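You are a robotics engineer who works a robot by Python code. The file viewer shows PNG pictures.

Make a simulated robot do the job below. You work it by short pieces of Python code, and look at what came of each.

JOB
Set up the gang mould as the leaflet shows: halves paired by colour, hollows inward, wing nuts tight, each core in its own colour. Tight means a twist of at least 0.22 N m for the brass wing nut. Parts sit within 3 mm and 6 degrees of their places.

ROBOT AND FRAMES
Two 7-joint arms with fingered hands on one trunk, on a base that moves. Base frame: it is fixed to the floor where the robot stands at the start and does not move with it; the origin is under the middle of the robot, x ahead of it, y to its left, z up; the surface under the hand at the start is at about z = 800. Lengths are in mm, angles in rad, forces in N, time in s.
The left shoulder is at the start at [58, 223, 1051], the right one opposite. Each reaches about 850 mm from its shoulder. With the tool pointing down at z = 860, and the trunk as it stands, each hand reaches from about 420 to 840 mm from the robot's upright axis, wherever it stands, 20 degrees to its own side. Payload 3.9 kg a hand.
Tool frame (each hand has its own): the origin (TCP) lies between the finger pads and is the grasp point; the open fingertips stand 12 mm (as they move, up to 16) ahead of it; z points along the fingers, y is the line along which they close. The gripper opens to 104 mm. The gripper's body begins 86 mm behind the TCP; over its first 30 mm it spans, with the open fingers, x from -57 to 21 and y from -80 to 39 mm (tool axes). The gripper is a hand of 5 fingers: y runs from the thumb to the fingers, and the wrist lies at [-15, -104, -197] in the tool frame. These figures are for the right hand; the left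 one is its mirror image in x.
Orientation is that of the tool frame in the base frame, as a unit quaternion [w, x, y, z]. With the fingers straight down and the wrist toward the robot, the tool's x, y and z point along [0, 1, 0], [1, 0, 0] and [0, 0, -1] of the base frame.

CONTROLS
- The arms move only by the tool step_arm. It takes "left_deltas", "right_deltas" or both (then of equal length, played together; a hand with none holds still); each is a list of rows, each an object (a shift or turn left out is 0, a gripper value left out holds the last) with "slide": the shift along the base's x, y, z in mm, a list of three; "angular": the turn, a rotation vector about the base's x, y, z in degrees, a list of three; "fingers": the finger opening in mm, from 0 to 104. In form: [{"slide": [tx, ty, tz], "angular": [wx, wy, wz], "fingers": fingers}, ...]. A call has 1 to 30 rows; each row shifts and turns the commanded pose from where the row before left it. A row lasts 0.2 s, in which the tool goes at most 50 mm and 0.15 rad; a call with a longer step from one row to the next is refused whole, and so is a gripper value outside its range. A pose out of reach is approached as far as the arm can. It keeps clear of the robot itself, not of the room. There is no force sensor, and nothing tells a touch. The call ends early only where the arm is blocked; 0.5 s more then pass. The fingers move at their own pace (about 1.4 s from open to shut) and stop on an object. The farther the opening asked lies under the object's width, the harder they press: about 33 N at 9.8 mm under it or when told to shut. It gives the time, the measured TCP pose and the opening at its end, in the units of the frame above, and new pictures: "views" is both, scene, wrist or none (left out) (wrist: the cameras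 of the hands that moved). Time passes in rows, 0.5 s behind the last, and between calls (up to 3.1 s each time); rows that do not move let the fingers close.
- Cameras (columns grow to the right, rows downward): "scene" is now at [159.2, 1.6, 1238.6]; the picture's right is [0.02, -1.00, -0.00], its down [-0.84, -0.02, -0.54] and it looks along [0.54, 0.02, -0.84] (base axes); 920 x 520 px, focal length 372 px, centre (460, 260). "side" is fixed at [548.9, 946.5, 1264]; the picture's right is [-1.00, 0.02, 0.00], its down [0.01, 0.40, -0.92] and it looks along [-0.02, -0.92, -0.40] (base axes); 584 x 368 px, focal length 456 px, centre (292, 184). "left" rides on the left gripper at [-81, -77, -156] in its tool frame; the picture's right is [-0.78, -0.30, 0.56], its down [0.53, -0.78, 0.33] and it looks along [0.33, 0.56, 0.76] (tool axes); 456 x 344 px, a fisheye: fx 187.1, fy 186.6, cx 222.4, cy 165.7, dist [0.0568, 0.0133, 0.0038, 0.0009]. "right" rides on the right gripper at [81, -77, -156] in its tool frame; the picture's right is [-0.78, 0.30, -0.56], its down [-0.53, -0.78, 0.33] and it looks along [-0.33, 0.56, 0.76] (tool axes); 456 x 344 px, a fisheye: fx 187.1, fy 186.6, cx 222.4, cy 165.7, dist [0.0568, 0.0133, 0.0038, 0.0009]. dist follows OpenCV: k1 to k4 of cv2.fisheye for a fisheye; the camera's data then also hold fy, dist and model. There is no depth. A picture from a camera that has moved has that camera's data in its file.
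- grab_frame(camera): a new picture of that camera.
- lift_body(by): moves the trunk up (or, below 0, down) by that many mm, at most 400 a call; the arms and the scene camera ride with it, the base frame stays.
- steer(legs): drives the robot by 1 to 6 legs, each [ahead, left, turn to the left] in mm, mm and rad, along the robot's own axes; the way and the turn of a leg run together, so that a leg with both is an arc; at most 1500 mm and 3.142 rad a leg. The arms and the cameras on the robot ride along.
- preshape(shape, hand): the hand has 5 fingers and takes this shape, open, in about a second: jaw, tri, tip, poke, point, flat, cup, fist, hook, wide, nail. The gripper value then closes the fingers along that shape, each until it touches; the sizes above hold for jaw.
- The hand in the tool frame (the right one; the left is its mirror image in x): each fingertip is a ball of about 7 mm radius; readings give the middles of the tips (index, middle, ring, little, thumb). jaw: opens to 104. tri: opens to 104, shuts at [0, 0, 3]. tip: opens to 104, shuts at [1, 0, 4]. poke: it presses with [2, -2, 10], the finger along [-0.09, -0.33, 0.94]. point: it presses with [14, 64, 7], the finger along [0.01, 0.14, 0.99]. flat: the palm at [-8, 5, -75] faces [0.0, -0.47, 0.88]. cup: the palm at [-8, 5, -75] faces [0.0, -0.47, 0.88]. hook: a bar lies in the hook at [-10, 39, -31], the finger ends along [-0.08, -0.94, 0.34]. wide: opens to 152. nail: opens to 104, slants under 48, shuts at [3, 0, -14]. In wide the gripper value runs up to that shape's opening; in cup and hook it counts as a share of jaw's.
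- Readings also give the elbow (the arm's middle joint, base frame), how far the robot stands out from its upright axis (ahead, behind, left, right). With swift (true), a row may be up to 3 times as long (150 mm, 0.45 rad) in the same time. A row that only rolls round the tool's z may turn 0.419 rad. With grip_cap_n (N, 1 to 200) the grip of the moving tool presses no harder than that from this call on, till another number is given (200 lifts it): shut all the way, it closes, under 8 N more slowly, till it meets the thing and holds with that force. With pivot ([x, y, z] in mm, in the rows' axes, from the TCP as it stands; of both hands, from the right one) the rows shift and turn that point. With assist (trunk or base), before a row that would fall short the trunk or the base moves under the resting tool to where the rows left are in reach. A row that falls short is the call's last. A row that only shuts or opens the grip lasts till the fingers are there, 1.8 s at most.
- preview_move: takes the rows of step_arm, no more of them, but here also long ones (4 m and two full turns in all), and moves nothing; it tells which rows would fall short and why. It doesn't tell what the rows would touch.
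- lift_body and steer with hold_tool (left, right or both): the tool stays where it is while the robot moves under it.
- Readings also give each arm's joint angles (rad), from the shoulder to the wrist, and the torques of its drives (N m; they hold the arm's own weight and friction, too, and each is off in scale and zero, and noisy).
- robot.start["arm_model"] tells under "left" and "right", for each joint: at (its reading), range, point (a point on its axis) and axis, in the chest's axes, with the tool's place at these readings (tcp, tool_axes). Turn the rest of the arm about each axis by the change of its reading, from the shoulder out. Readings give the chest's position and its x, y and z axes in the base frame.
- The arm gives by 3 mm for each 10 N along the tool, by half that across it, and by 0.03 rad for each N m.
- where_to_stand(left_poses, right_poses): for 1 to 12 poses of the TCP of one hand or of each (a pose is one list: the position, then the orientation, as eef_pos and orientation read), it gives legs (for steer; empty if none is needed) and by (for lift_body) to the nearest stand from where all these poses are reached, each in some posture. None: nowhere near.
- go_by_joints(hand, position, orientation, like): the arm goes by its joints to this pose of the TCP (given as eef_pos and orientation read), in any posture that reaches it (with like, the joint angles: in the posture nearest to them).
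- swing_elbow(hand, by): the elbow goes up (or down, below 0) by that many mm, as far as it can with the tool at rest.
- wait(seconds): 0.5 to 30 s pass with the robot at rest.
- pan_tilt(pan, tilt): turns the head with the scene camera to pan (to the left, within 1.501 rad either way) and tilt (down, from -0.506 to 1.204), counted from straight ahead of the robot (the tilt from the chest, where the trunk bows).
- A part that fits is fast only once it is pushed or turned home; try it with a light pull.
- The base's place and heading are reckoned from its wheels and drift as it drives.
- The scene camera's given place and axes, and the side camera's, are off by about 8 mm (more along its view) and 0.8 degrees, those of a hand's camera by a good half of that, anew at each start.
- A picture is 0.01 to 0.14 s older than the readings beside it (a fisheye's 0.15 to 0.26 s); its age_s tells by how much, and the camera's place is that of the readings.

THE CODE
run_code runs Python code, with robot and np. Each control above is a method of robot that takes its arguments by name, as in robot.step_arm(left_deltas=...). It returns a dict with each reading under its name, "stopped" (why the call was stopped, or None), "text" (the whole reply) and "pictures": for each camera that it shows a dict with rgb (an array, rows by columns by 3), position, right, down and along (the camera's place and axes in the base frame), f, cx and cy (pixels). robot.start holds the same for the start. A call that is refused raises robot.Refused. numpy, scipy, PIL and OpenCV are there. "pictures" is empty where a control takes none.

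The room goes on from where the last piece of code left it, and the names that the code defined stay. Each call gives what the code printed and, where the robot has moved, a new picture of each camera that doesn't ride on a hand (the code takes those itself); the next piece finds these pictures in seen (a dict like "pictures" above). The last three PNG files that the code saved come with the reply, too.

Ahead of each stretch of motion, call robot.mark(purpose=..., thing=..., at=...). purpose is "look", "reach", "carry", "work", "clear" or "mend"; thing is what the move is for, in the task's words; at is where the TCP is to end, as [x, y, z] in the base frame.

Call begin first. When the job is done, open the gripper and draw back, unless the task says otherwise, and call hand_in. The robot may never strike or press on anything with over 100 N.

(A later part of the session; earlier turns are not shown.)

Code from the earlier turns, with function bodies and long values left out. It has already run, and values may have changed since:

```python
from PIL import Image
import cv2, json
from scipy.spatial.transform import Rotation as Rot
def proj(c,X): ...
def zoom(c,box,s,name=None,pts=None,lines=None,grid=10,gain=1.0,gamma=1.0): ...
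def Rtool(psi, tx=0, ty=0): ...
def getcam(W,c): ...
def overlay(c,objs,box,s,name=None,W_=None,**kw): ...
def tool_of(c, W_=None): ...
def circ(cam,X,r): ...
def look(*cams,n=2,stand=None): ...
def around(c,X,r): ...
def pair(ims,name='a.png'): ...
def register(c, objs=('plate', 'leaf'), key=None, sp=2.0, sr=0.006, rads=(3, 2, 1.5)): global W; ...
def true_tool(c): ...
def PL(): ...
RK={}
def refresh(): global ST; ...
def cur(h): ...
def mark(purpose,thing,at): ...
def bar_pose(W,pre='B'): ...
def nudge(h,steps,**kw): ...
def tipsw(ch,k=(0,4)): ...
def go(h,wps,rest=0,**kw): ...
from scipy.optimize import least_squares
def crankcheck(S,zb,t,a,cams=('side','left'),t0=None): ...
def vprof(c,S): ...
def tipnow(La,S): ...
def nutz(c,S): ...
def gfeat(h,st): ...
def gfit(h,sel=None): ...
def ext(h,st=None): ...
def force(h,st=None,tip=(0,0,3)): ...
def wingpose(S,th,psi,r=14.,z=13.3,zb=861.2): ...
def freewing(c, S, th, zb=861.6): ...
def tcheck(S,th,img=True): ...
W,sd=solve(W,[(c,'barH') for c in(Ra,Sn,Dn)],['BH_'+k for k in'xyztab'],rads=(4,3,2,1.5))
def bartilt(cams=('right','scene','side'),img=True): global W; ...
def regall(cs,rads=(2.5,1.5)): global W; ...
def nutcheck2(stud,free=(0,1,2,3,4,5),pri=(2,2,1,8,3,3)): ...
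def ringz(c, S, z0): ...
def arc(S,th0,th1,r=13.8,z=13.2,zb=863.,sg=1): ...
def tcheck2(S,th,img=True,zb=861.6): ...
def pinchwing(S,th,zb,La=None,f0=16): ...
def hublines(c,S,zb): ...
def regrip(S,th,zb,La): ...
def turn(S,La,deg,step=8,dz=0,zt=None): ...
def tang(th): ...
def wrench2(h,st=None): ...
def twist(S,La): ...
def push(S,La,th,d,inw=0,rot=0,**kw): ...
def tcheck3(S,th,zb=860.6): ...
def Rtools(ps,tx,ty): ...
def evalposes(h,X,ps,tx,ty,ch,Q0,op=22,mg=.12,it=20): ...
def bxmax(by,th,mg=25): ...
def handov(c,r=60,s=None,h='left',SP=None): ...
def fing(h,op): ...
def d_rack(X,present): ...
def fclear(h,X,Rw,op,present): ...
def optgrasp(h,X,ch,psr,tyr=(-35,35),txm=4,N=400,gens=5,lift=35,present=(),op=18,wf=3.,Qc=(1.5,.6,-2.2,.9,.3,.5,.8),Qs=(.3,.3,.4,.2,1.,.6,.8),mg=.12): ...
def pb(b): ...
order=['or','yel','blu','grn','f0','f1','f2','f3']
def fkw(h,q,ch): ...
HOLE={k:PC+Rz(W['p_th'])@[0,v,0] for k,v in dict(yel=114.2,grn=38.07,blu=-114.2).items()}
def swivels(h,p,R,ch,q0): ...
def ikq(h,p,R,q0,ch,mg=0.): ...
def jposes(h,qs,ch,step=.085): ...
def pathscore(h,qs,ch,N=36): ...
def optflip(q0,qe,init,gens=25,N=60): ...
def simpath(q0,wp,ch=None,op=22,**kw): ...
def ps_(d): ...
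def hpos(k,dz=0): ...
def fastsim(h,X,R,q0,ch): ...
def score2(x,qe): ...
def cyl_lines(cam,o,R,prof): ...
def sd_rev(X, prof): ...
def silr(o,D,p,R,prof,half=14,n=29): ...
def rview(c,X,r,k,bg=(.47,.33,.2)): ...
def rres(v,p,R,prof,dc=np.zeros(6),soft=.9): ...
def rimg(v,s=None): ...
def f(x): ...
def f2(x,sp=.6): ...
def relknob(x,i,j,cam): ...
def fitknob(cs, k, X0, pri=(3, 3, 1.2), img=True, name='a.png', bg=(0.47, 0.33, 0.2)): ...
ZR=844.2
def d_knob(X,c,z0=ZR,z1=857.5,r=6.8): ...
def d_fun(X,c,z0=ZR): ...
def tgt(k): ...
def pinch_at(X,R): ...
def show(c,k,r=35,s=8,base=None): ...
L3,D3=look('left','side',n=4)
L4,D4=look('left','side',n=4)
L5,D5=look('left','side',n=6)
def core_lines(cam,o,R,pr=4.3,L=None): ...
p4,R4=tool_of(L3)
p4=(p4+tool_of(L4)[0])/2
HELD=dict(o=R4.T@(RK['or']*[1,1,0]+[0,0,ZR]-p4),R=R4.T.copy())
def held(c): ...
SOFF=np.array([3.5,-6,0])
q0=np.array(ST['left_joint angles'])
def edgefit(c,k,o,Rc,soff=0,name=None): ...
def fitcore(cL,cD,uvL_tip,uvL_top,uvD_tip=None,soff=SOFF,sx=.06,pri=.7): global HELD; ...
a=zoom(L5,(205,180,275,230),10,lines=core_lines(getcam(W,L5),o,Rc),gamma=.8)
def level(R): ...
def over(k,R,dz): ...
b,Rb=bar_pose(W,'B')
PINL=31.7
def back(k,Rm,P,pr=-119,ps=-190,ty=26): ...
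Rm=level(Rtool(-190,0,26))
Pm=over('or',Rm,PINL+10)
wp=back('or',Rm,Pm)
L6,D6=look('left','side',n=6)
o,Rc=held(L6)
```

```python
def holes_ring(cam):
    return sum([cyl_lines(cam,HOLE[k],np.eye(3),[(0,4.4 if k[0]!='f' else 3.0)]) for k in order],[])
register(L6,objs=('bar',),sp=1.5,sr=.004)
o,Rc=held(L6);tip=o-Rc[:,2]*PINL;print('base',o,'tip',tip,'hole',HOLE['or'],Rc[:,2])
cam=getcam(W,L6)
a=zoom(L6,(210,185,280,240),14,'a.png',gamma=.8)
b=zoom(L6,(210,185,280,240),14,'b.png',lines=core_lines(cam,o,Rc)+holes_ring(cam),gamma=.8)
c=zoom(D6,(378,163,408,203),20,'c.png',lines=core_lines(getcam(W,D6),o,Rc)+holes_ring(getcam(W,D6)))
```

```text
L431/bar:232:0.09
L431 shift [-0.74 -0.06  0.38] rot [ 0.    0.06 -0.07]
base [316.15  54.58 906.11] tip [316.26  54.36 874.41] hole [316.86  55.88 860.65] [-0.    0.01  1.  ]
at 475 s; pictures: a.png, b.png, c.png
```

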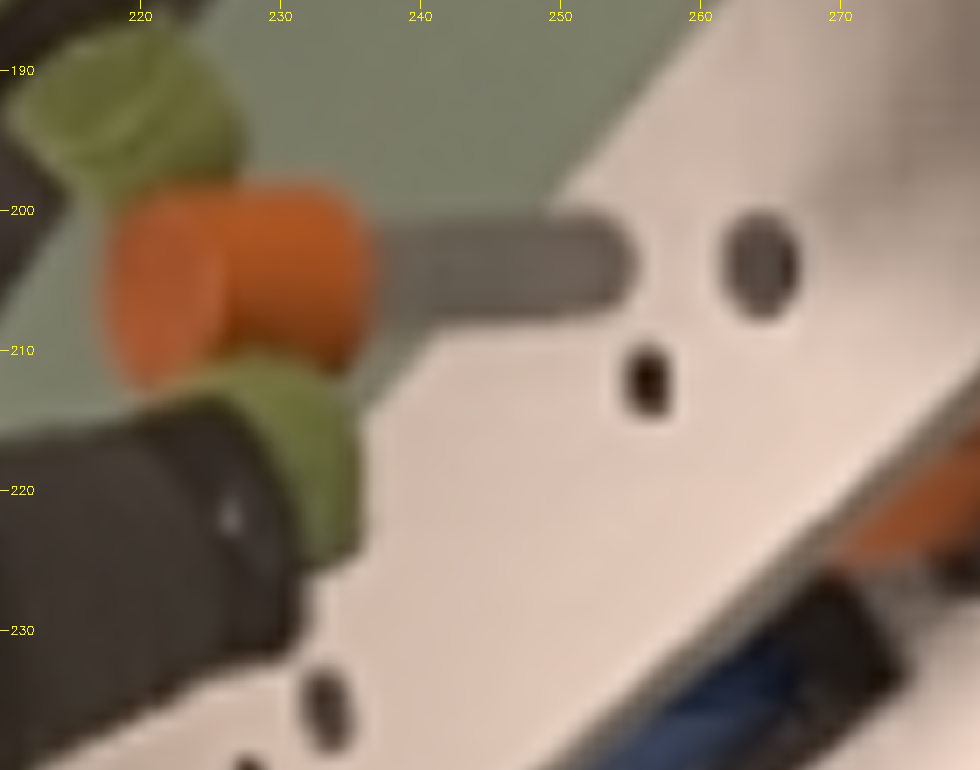

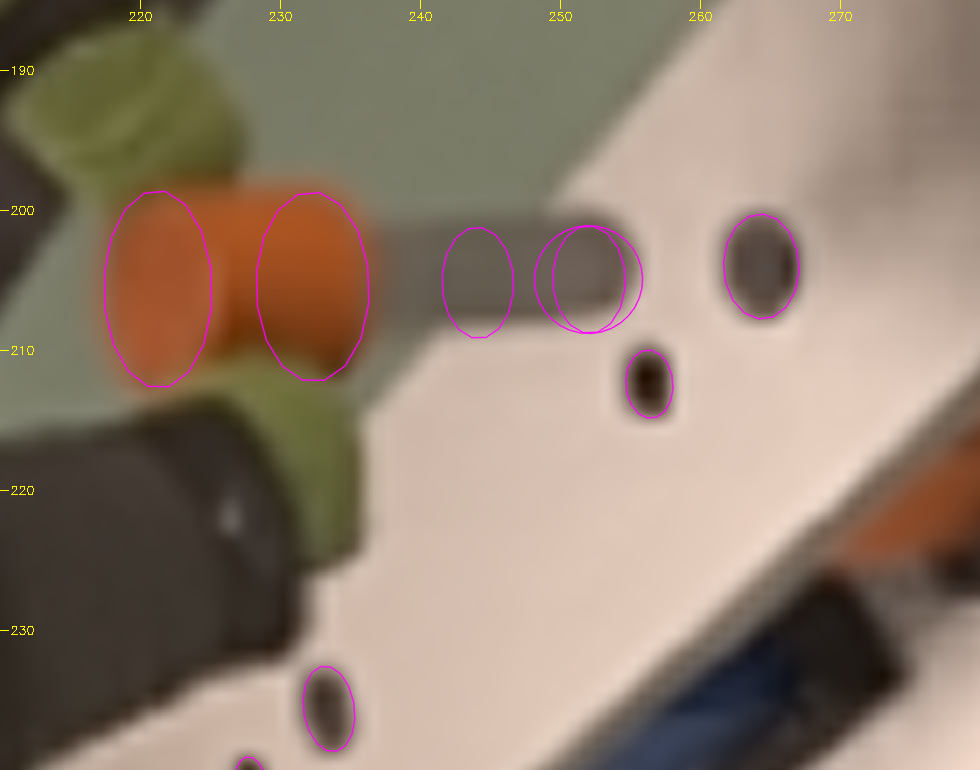

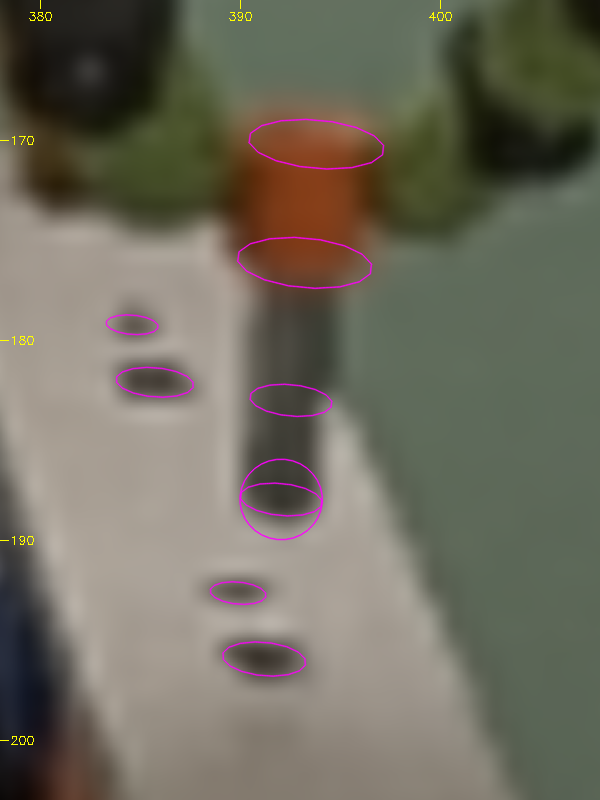

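```python
o,Rc=fitcore(L6,D6,(251.7,204.0),(221.4,205.6),(392.0,187.5),soff=np.zeros(3),sx=.035,pri=.5)
tip=o-Rc[:,2]*PINL;print('base',o,'tip',tip,'hole',HOLE['or'],Rc[:,2])
def rel_go(c,targets,**kw):
    # targets: list of (true tool pos, true tool rot[,fingers]); rows are laid relative to the true pose seen in picture c
    p,R=true_tool(c);go('left',targets,base=(p,R),**kw)
p,R=true_tool(L6);Rn=level(R);print(np.degrees(Rot.from_matrix(Rn@R.T).as_rotvec()),over('or',Rn,PINL+3)-p)
```

```text
shift [ 0.    0.2  -0.07] tilt [0.73 0.87] dL -0.5673299139671982 res [ 0.2  0.6 -0.3  0.   0.   0.4 -0.1  0.4  0.4 -0.6  0.9  0.6]
base [316.03  54.89 906.04] tip [315.66  55.07 874.34] hole [316.86  55.88 860.65] [ 0.01 -0.01  1.  ]
[-0.33 -0.67 -0.  ] [  0.7    1.06 -10.7 ]
at 475 s; pictures: none, as the robot has not moved
```

```python
mark('work','orange core',over('or',Rn,0))
rel_go(L6,[(over('or',Rn,PINL+4),Rn),(over('or',Rn,PINL-8),Rn)],v=7,acc=5,vend=3,rest=1)
print(force('left'))
def chk(k,box=(210,180,275,235),s=9):
    cL,cD=look('left','side',n=5);register(cL,objs=('bar',),sp=1.5,sr=.004)
    o,Rc=held(cL);print('base-hole',o-HOLE[k],'axis',Rc[:,2]);cam=getcam(W,cL);ln=core_lines if k[0]!='f' else fun_lines
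    a=zoom(cL,box,s,gamma=.8);b=zoom(cL,box,s,lines=ln(cam,o,Rc)+holes_ring(cam),gamma=.8);pair([a,b])
    bx=around(cD,HOLE[k]+[0,0,15],20);pair([zoom(cD,bx,13),zoom(cD,bx,13,lines=ln(getcam(W,cD),o,Rc)+holes_ring(getcam(W,cD)))],'b.png');return cL,cD
L7,D7=chk('or')
```

```text
left at [318.23  57.36 894.52] err [ 1.49  0.66 -0.73] w 9.1 q [0.913, 1.745, -1.834, 2.271, -1.11, 0.808, 0.585] elb [441.9, 320.1, 1292.8] t 476.6
[1.79 0.44 0.4 ]
L433/bar:192:0.12
L433 shift [-0.39 -0.54  0.18] rot [-0.08  0.01 -0.02]
base-hole [ 1.02  0.07 23.34] axis [ 0.   -0.01  1.  ]
at 477 s; pictures: scene, side, a.png, b.png
```

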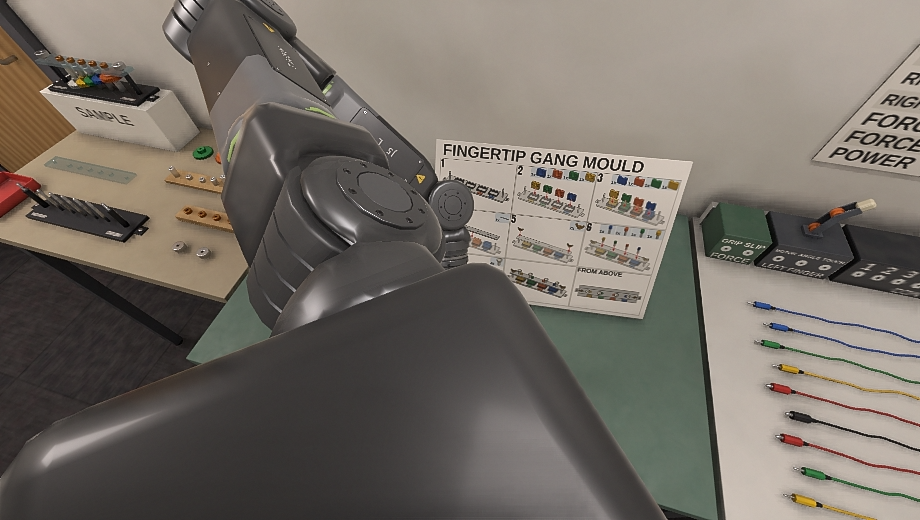

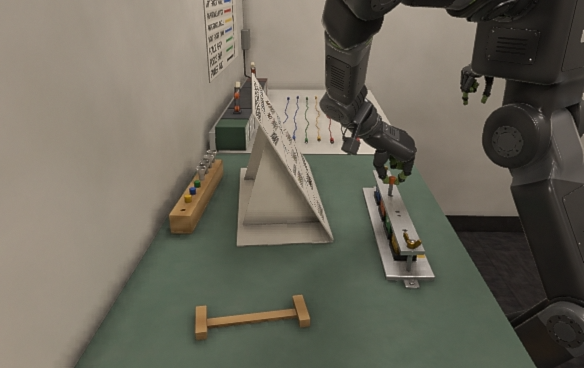

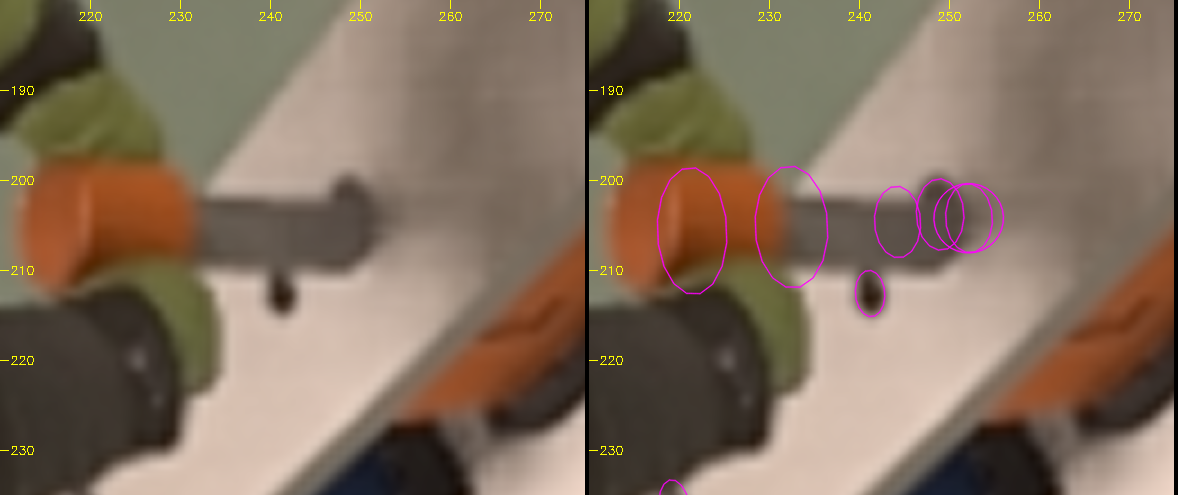

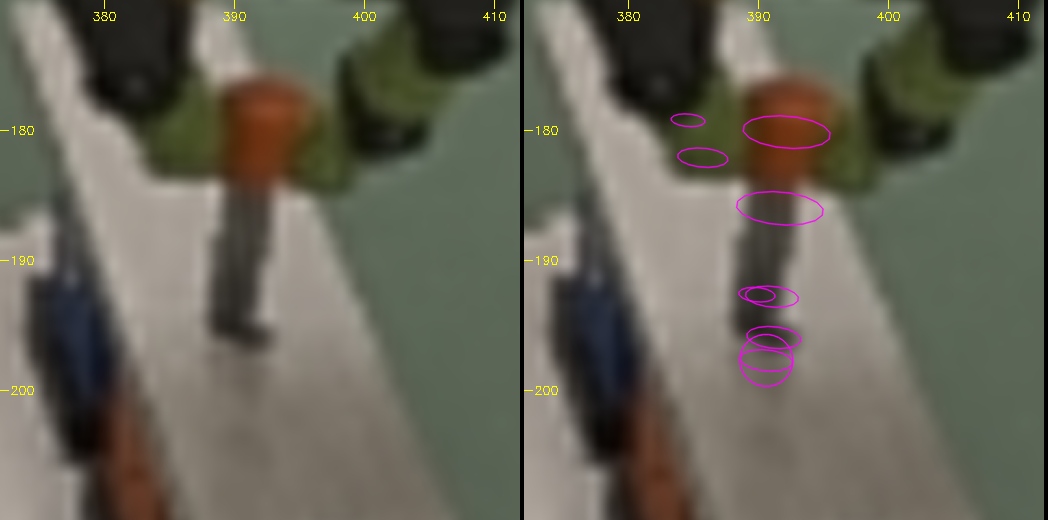

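```python
L7,D7=look('left','side',n=12);register(L7,objs=('bar',),sp=1.5,sr=.004)
print(ST['left_width'],ST['left_fingertips'][0],ST['left_fingertips'][4],tipsw(L7)-HOLE['or'])
zoom(L7,(205,185,265,228),17,'a.png',gamma=.9,grid=5)
zoom(D7,(378,170,404,202),28,'b.png',grid=5)
cam=getcam(W,L7);print(cam['position']-HOLE['or'],proj(cam,HOLE['or']),proj(cam,HOLE['or']+np.eye(3))-proj(cam,HOLE['or']))
cam=getcam(W,D7);print(proj(cam,HOLE['or']),proj(cam,HOLE['or']+np.eye(3))-proj(cam,HOLE['or']))
```

```text
L435/bar:193:0.12
L435 shift [-0.39 -0.53  0.18] rot [-0.08  0.01 -0.02]
9.1 [-1.1, 8.1, 2.6] [1.2, -11.6, 2.9] [[-7.11  2.17 31.53]
 [11.91 -3.43 31.94]]
[ 96.49 122.99 138.65] [[248.92 203.78]] [[ 0.4   0.7 ]
 [ 0.45 -0.58]
 [-0.68  0.03]]
[[391.18 195.92]] [[-0.46  0.  ]
 [ 0.1   0.19]
 [ 0.04 -0.42]]
at 477 s; pictures: a.png, b.png
```

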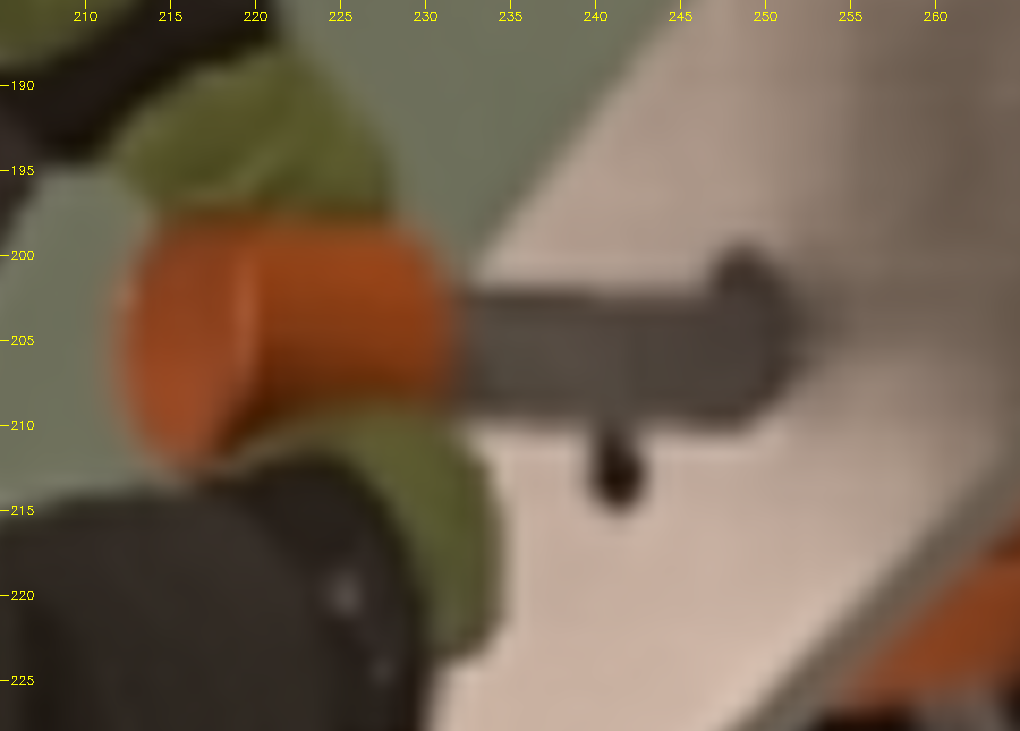

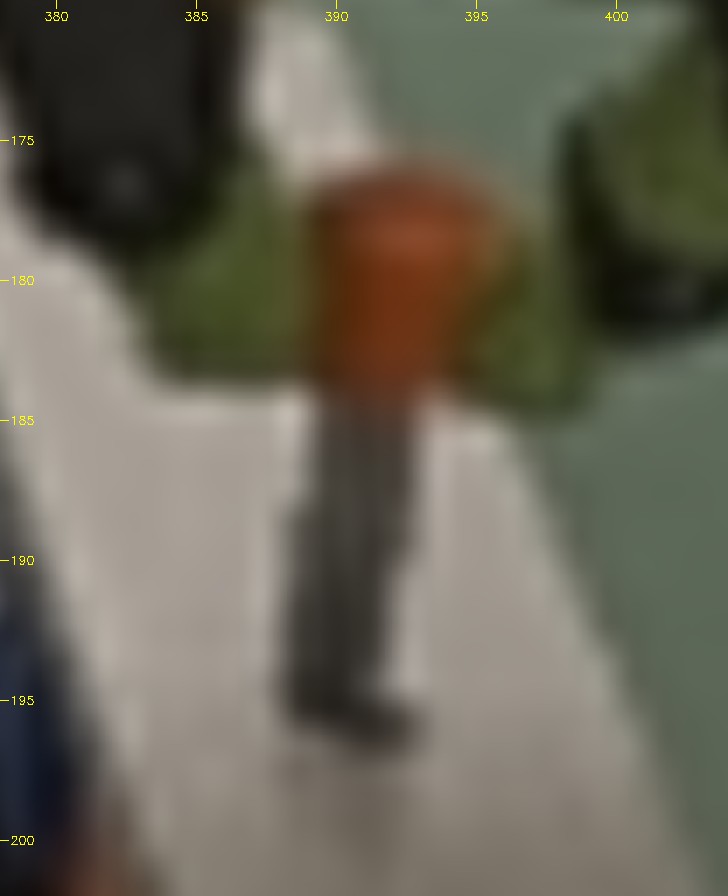

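```python
def fitline(cL,cD,obs,o0,R0,pri=(3,3,3,.1,.1),H=13.5):
    # obs: ('L'|'D', 'top'|'tip'|'line'|'end', uv, sigma)
    cams={'L':getcam(W,cL),'D':getcam(W,cD) if cD is not None else None}
    def pose(x): return o0+x[:3],Rot.from_rotvec([x[3],x[4],0]).as_matrix()@R0
    def f(x):
        o,R=pose(x);r=[]
        for n,kind,uv,sg in obs:
            c=cams[n]
            if kind=='top':r+=list((proj(c,o+R[:,2]*H)[0]-uv)/sg)
            elif kind=='tip':r+=list((proj(c,o-R[:,2]*(PINL-4.3))[0]-uv)/sg)
            elif kind=='base':r+=list((proj(c,o)[0]-uv)/sg)
            else:
                U=proj(c,o+np.linspace(-40,20,121)[:,None]*R[:,2]);i=min(np.linalg.norm(U-uv,axis=1).argmin(),119);d=U[i+1]-U[i];d/=np.linalg.norm(d);e=np.array(uv)-U[i];r.append((d[0]*e[1]-d[1]*e[0])/sg)
        return np.r_[r,x/np.array(pri)]
    s=least_squares(f,np.zeros(5));o,R=pose(s.x);C=np.linalg.inv(s.jac.T@s.jac);print('res',s.fun.round(1),'sd',np.sqrt(np.diag(C)).round(3));return o,R
o,Rc=held(L7)
o,Rc=fitline(L7,D7,[('L','top',(215.9,205.0),.3),('L','line',(235,205.9),.2),('L','line',(246,206.5),.2),('L','base',(227.8,205.2),.5),('D','top',(392.4,177.6),.3),('D','line',(391.1,186),.15),('D','line',(390.0,193),.15),('L','tip',(247.2,206.4),.8)],o+[0,0,7],Rc)
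print('base',o-HOLE['or'],'axis',Rc[:,2],'tip',o-Rc[:,2]*PINL-HOLE['or'])
T=tipsw(L7);print('tips in core frame',(T-o)@Rc)
cam=getcam(W,L7);a=zoom(L7,(205,185,265,228),10,lines=core_lines(cam,o,Rc)+holes_ring(cam)+[circ(cam,t,6.5) for t in T])
cam=getcam(W,D7);b=zoom(D7,(378,170,404,202),15,lines=core_lines(cam,o,Rc)+holes_ring(cam)+[circ(cam,t,6.5) for t in T]);pair([a,b])
```

```text
res [ 0.6 -0.3  0.3 -0.2 -0.8  0.7  0.2 -0.7 -0.1 -0.1  0.7  0.2  0.3  0.3  0.  -0.7 -0.4] sd [0.37 0.57 0.55 0.02 0.02]
base [ 1.95  0.91 30.34] axis [-0.04  0.06  1.  ] tip [ 3.28 -1.08 -1.27]
tips in core frame [[-3.98 -8.15  1.64]
 [ 7.38  8.09  0.9 ]]
at 477 s; pictures: a.png
```

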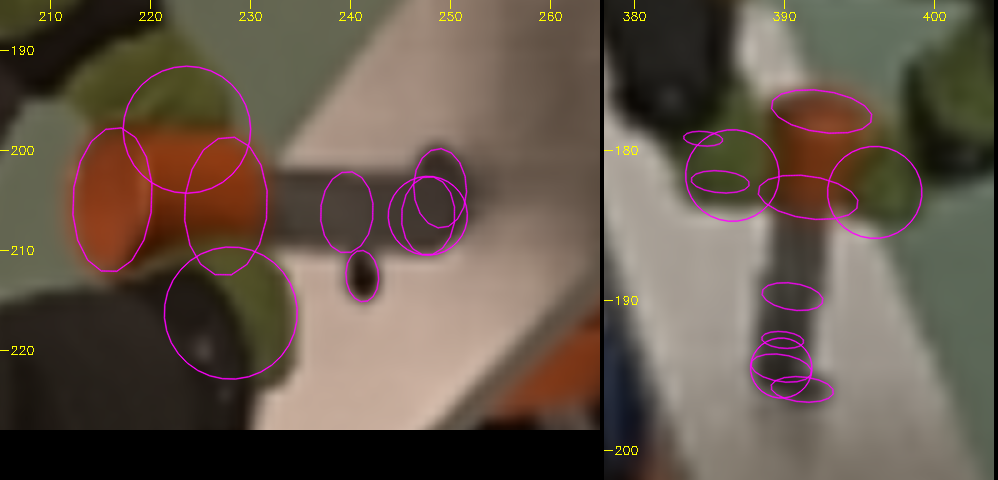

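```python
from skimage import measure
```

```text
Traceback (most recent call last):
  File "code207", line 2, in <module>
    from skimage import measure
ModuleNotFoundError: No module named 'skimage'
at 477 s; pictures: none, as the robot has not moved
```

```python
def contour(c,box,s,levels,lin=True):
    o=zoom(c,box,s,grid=5);g=c['flt'].mean(-1)
    x0,y0,x1,y1=box;M=np.array([[s,0,-x0*s+(s-1)/2],[0,s,-y0*s+(s-1)/2]],float);G=cv2.warpAffine(g,M,(int((x1-x0)*s),int((y1-y0)*s)),flags=cv2.INTER_CUBIC)
    for l in levels:
        cs,_=cv2.findContours((G<l).astype(np.uint8),cv2.RETR_LIST,cv2.CHAIN_APPROX_NONE);cv2.drawContours(o,cs,-1,(0,255,255),1)
    return o
g=L6['flt'].mean(-1);print(g[197:212,250].round(),g[204,246:272].round(),g[197:212,264].round())
a=contour(L6,(240,194,272,218),30,[135]);Image.fromarray(a).save('a.png')
g=D6['flt'].mean(-1);print(g[183:193,391:393].mean(1).round(),g[185,386:398].round())
a=contour(D6,(384,180,398,200),36,[108]);Image.fromarray(a).save('b.png')
```

```text
[113. 136. 132.  97.  73.  74.  76.  78.  77.  75.  97. 155. 180. 178. 179.] [ 73.  73.  75.  77.  78.  77.  75.  71.  81. 122. 178. 178. 181. 184. 182. 128.  65.  54.  58.  52.  43. 135. 162. 163. 160. 158.] [164. 164. 157.  95.  64.  56.  57.  58.  58.  60.  90. 181. 195. 195. 194.]
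[ 67.  65.  62.  62.  57.  73. 143. 159. 161. 145.] [159. 157. 160. 164.  86.  63.  61.  76. 157. 166. 107.  93.]
at 477 s; pictures: a.png, b.png
```

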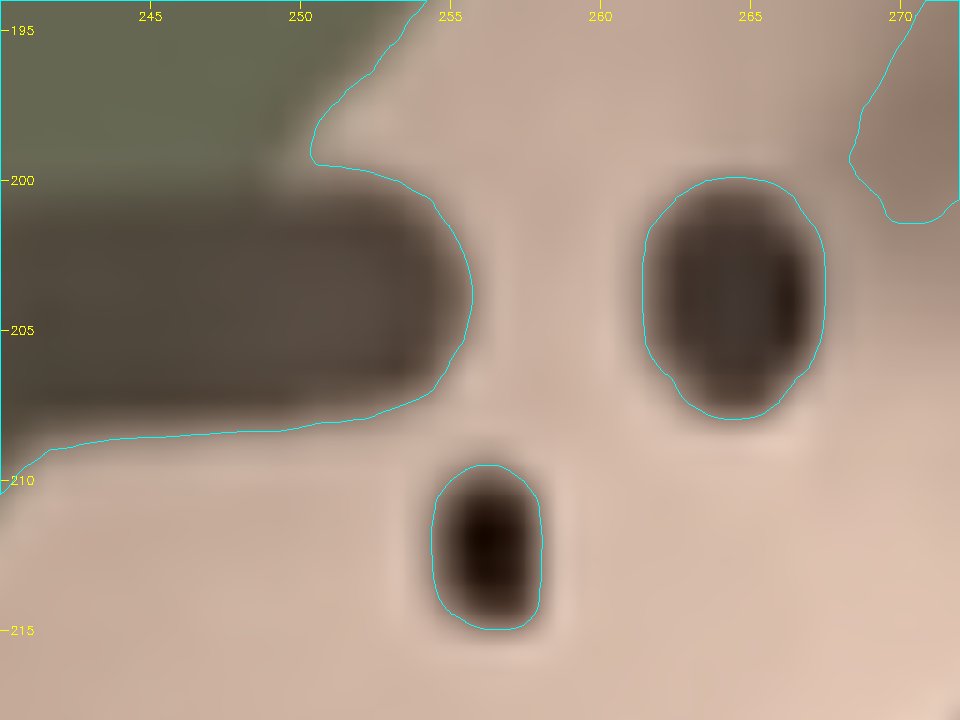

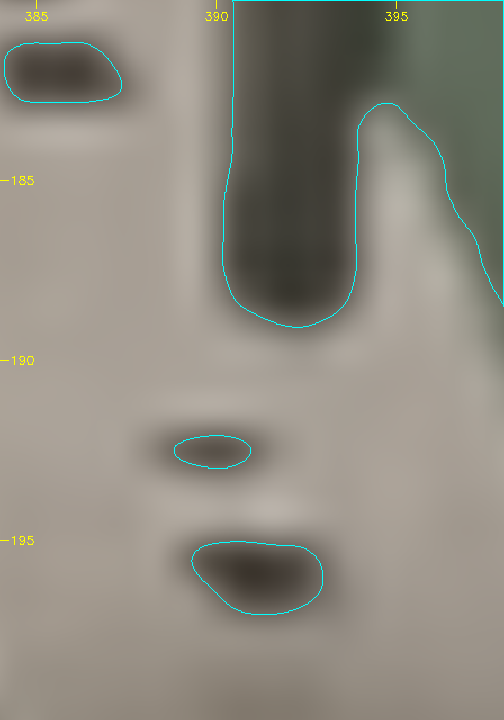

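```python
p,R=true_tool(L7);HELD=dict(o=R.T@(o-p),R=R.T@Rc)
Rn=level(R);P1=over('or',Rn,PINL+1.2);print(P1-p,np.degrees(Rot.from_matrix(Rn@R.T).as_rotvec()))
mark('mend','orange core',P1)
rel_go(L7,[(p+[0,0,2.5],R),(P1,Rn)],v=4,w=.03,acc=4,vend=2,rest=2)
def shots(k,n=8,box=(205,185,265,228)):
    cL,cD=look('left','side',n=n);register(cL,objs=('bar',),sp=1.5,sr=.004)
    o,Rc=held(cL);print('model base-hole',o-HOLE[k],'axis',Rc[:,2],'w',ST['left_width'],'F',force('left'))
    zoom(cL,box,17,'a.png',gamma=.9,grid=5);u=proj(getcam(W,cD),HOLE[k])[0].round();zoom(cD,(u[0]-13,u[1]-26,u[0]+13,u[1]+6),28,'b.png',grid=5);return cL,cD
L8,D8=shots('or')
```

```text
[-1.78 -1.15  2.59] [3.59 2.41 0.  ]
left at [316.3   56.08 897.19] err [ 0.31  0.52 -0.29] w 8.8 q [0.918, 1.712, -1.801, 2.257, -1.101, 0.874, 0.668] elb [447.2, 313.3, 1287.8] t 477.9
L437/bar:196:0.10
L437 shift [-0.01 -1.12 -0.22] rot [-0.11 -0.02 -0.01]
model base-hole [ 0.33 -0.81 32.59] axis [-0.  0.  1.] w 8.8 F [1.99 0.34 1.03]
at 478 s; pictures: scene, side, a.png, b.png
```

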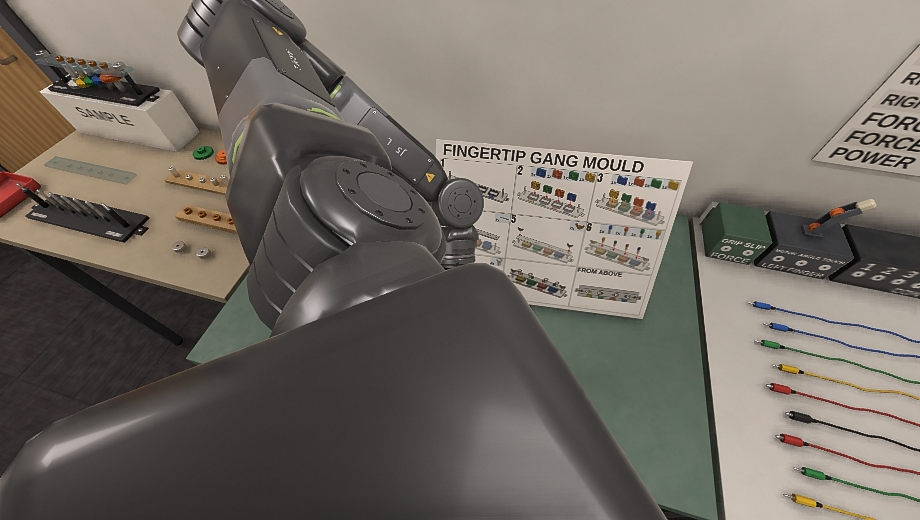

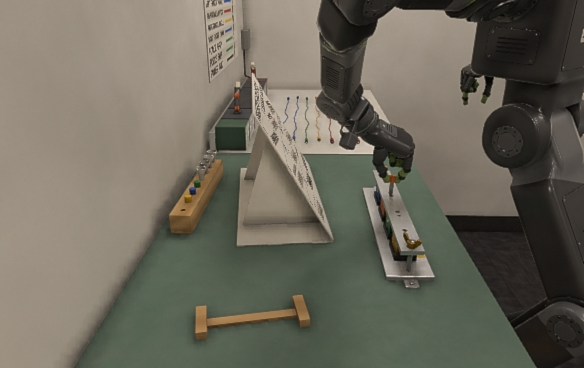

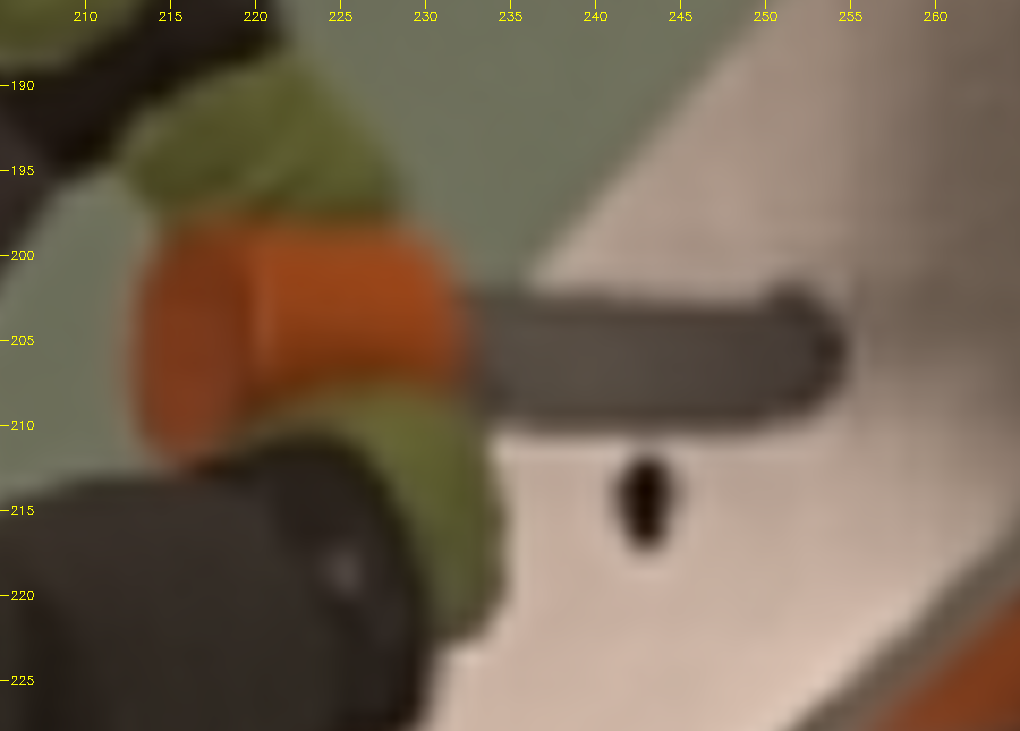

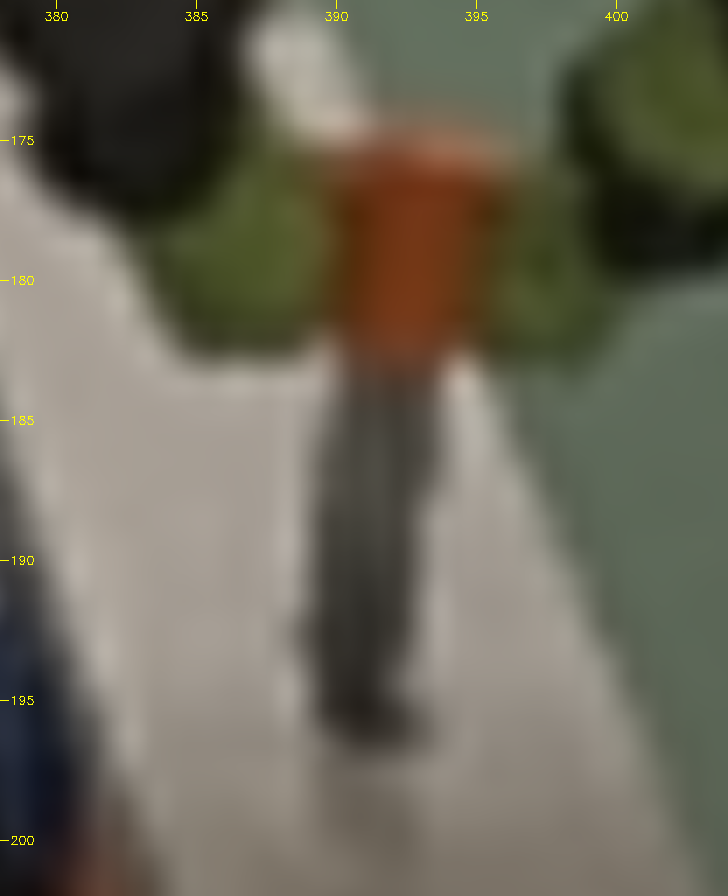

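```python
from scipy.ndimage import map_coordinates,gaussian_filter1d
def pinline(c,o,Rc,zs,r=4.,verbose=False):
    cam=getcam(W,c);g=c['flt'].mean(-1);out=[]
    for z in zs:
        X=o+Rc[:,2]*z;u=proj(cam,X)[0];d=proj(cam,X+Rc[:,2])[0]-u;d/=np.linalg.norm(d);n=np.array([-d[1],d[0]])
        v=X-cam['position'];s=np.cross(v,Rc[:,2]);s/=np.linalg.norm(s);w=abs((proj(cam,X+s*r)[0]-u)@n)
        t=np.arange(-w-2.5,w+2.5,.05);P=np.array([map_coordinates(g,[(u+d*a+n*t[:,None])[:,1]-.5,(u+d*a+n*t[:,None])[:,0]-.5],order=3) for a in(-.7,0,.7)]).mean(0)
        G=np.gradient(gaussian_filter1d(P,6,mode='nearest'))*20;A=(t>-w-1.6)&(t<-w+1.6);B=(t>w-1.6)&(t<w+1.6)
        ia=np.argmax(np.abs(G)*A);ib=np.argmax(np.abs(G)*B)
        ok=min(abs(G[ia]),abs(G[ib]))>8 and abs((t[ib]-t[ia])/2-w)<.55
        if verbose:print(z,u.round(1),'mid %.2f half %.2f/%.2f'%((t[ia]+t[ib])/2,(t[ib]-t[ia])/2,w),G[ia].round(),G[ib].round(),ok)
        if ok:out.append(u+n*(t[ia]+t[ib])/2)
    return out
o,Rc=held(L8)
a=pinline(L8,o,Rc,np.arange(-8,-29,-3),verbose=True);b=pinline(D8,o,Rc,np.arange(-6,-29,-3),verbose=True)
o,Rc=fitline(L8,D8,[('L','top',(216.4,205.0),.3),('L','base',(228.4,205.6),.6),('D','top',(393.2,176.0),.4)]+[('L','line',u,.25) for u in a]+[('D','line',u,.25) for u in b],o,Rc,pri=(1,1,1,.03,.03))
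print('base',o-HOLE['or'],'axis',Rc[:,2],'tip',o-Rc[:,2]*PINL-HOLE['or'])
# side camera's bias on the holes
def blob(c,X,rad):
    u=proj(getcam(W,c),X)[0];g=c['flt'].mean(-1);x0,y0=int(u[0]),int(u[1]);ys,xs=np.mgrid[y0-rad[1]:y0+rad[1]+1,x0-rad[0]:x0+rad[0]+1];G=g[ys,xs];w=np.clip(np.percentile(G,70)-G-6,0,None)
    return np.array([(w*(xs+.5)).sum(),(w*(ys+.5)).sum()])/w.sum()-u
for k in('yel','grn','or','blu'):print(k,blob(D6,HOLE[k],(4,2)),blob(L6,HOLE[k],(6,6)))
```

```text
-8 [233.7 205.9] mid -0.21 half 4.22/3.89 -21.0 20.0 True
-11 [236. 206.] mid -0.38 half 4.32/3.85 -58.0 31.0 True
-14 [238.2 206.1] mid -0.34 half 4.37/3.82 -67.0 47.0 False
-17 [240.4 206.2] mid -0.31 half 4.32/3.78 -70.0 43.0 True
-20 [242.6 206.3] mid -0.32 half 4.02/3.75 -54.0 42.0 True
-23 [244.7 206.4] mid -0.31 half 3.95/3.71 -57.0 47.0 True
-26 [246.8 206.5] mid -0.33 half 3.95/3.68 -59.0 50.0 True
-6 [392.  184.4] mid -0.13 half 1.95/1.93 -63.0 76.0 True
-9 [391.9 185.7] mid -0.17 half 2.20/1.92 -54.0 67.0 True
-12 [391.7 187. ] mid -0.37 half 2.20/1.92 -61.0 57.0 True
-15 [391.6 188.3] mid -0.52 half 2.00/1.92 -72.0 65.0 True
-18 [391.5 189.6] mid -0.47 half 2.00/1.92 -83.0 71.0 True
-21 [391.4 190.8] mid -0.36 half 1.95/1.91 -80.0 77.0 True
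-24 [391.2 192.1] mid -0.34 half 1.97/1.91 -70.0 78.0 True
-27 [391.1 193.4] mid -0.31 half 1.85/1.91 -64.0 61.0 True
res [ 0.1 -0.1 -0.8  0.3 -1.1  0.2  0.1 -0.5  0.   0.   0.2  0.2  0.4  0.3 -0.4 -0.9 -0.6 -0.1  0.1  0.4  0.4  0.3 -0.3  0.3 -0.7] sd [0.29 0.38 0.46 0.02 0.01]
base [ 0.76 -0.56 32.3 ] axis [-0.02 -0.01  1.  ] tip [ 1.54 -0.33  0.61]
yel [-0.02  0.13] [0.37 0.14]
grn [ 0.15 -0.07] [0.38 0.48]
or [0.15 0.19] [ 0.96 -0.74]
blu [ 0.01 -0.06] [-2.65 -1.43]
at 478 s; pictures: none, as the robot has not moved
```

```python
def setheld(c,o,Rc):
    global HELD
    p,R=true_tool(c);HELD=dict(o=R.T@(o-p),R=R.T@Rc)
setheld(L8,o,Rc)
nudge('left',[(-1.7,.3,.2),(0,0,0),(0,0,0)])
L9,D9=shots('or')
def refit(cL,cD,k,zs=np.arange(-8,-29,-3),extra=[]):
    o,Rc=held(cL);a=pinline(cL,o,Rc,zs);b=pinline(cD,o,Rc,zs)
    o,Rc=fitline(cL,cD,extra+[('L','line',u,.25) for u in a]+[('D','line',u-[.1,0],.25) for u in b],o,Rc,pri=(.6,.6,.5,.02,.02))
    print('base',o-HOLE[k],'axis',Rc[:,2],'tip',o-Rc[:,2]*PINL-HOLE[k]);return o,Rc
o,Rc=refit(L9,D9,'or');print(cur('left')[0],true_tool(L9)[0]-true_tool(L8)[0])
```

```text
L439/bar:190:0.09
L439 shift [-0.34 -0.68  0.86] rot [-0.14  0.04 -0.03]
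model base-hole [-0.76  0.15 31.61] axis [-0.02 -0.01  1.  ] w 8.8 F [2.   0.43 1.22]
res [ 0.3 -0.6  0.3  0.1 -0.2 -0.1  0.4 -0.5 -0.7 -0.4  0.1  0.5  0.3 -0.1  0.5  0.1  0.   0.3  0.3] sd [0.3  0.36 0.5  0.02 0.01]
base [-0.47  0.18 31.62] axis [-0.02 -0.01  1.  ] tip [ 0.1   0.59 -0.07]
[315.28  56.35 895.25] [-1.53  0.7  -0.69]
at 479 s; pictures: scene, side, a.png, b.png
```

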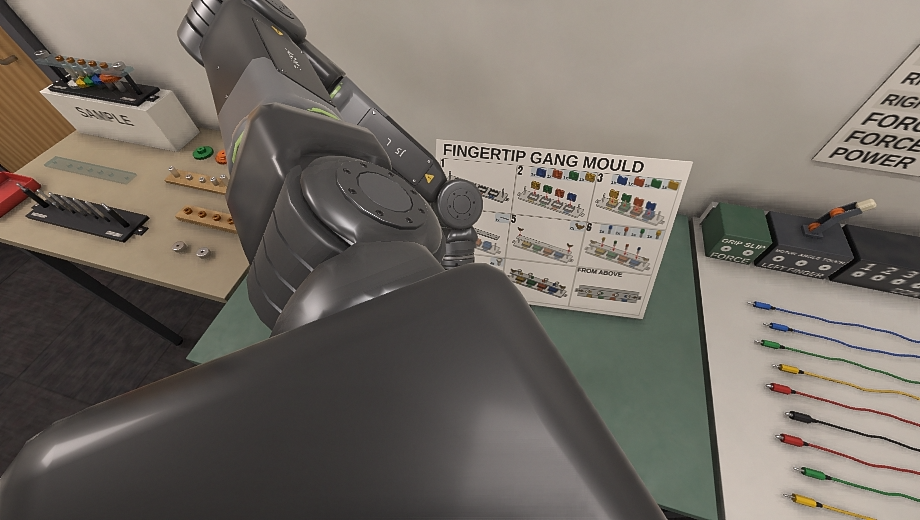

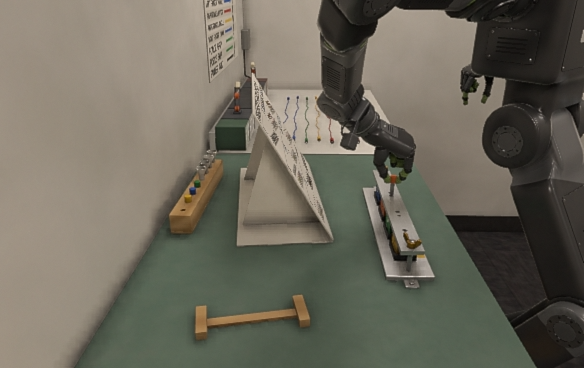

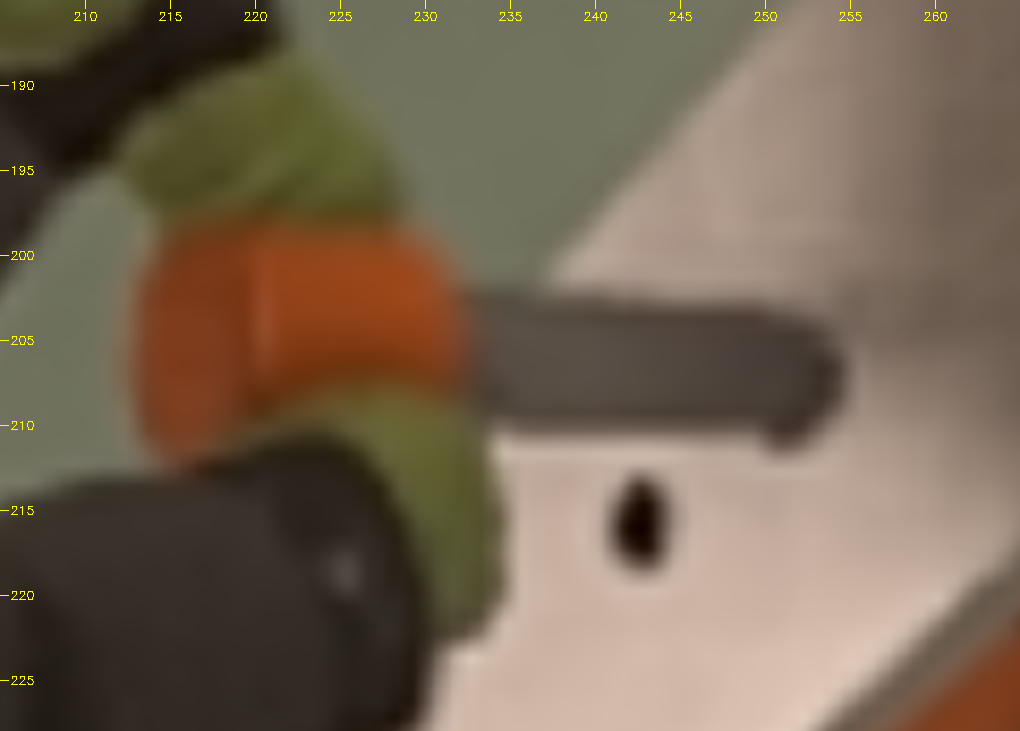

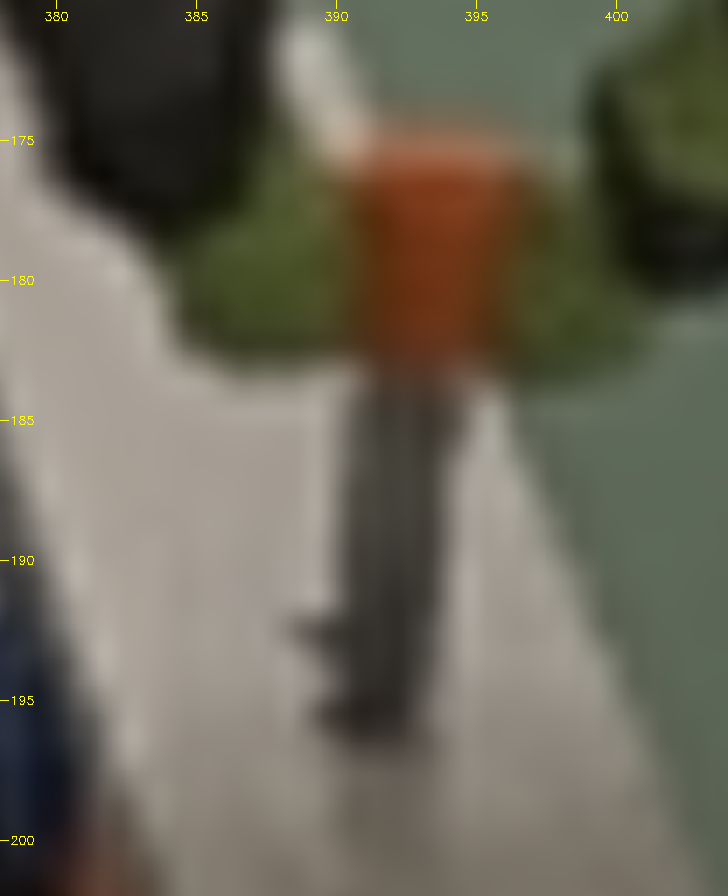

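```python
setheld(L9,o,Rc)
mark('work','orange core',over('or',true_tool(L9)[1],8))
nudge('left',[(.3,-.4,-1.),(0,0,-1.5),(0,0,-1.5),(0,0,0),(0,0,0)])
L10,D10=shots('or')
o,Rc=refit(L10,D10,'or',np.arange(-8,-24,-3));print(cur('left')[0],true_tool(L10)[0]-true_tool(L9)[0])
```

```text
L441/bar:196:0.09
L441 shift [-0.89 -0.73  0.59] rot [-0.06  0.07  0.02]
model base-hole [-0.   -1.24 29.21] axis [-0.02 -0.01  1.  ] w 8.8 F [1.6  0.21 0.5 ]
res [-0.8  0.1  0.3  0.2  0.   0.1  0.2  0.5  0.6  0.1 -0.7 -0.7  0.  -0.1 -0.   0.1 -0.1] sd [0.31 0.37 0.5  0.02 0.01]
base [ 0.02 -1.27 29.21] axis [-0.02 -0.02  1.  ] tip [ 0.73 -0.77 -2.47]
[316.22  54.92 893.24] [ 0.47 -1.42 -2.41]
at 480 s; pictures: scene, side, a.png, b.png
```

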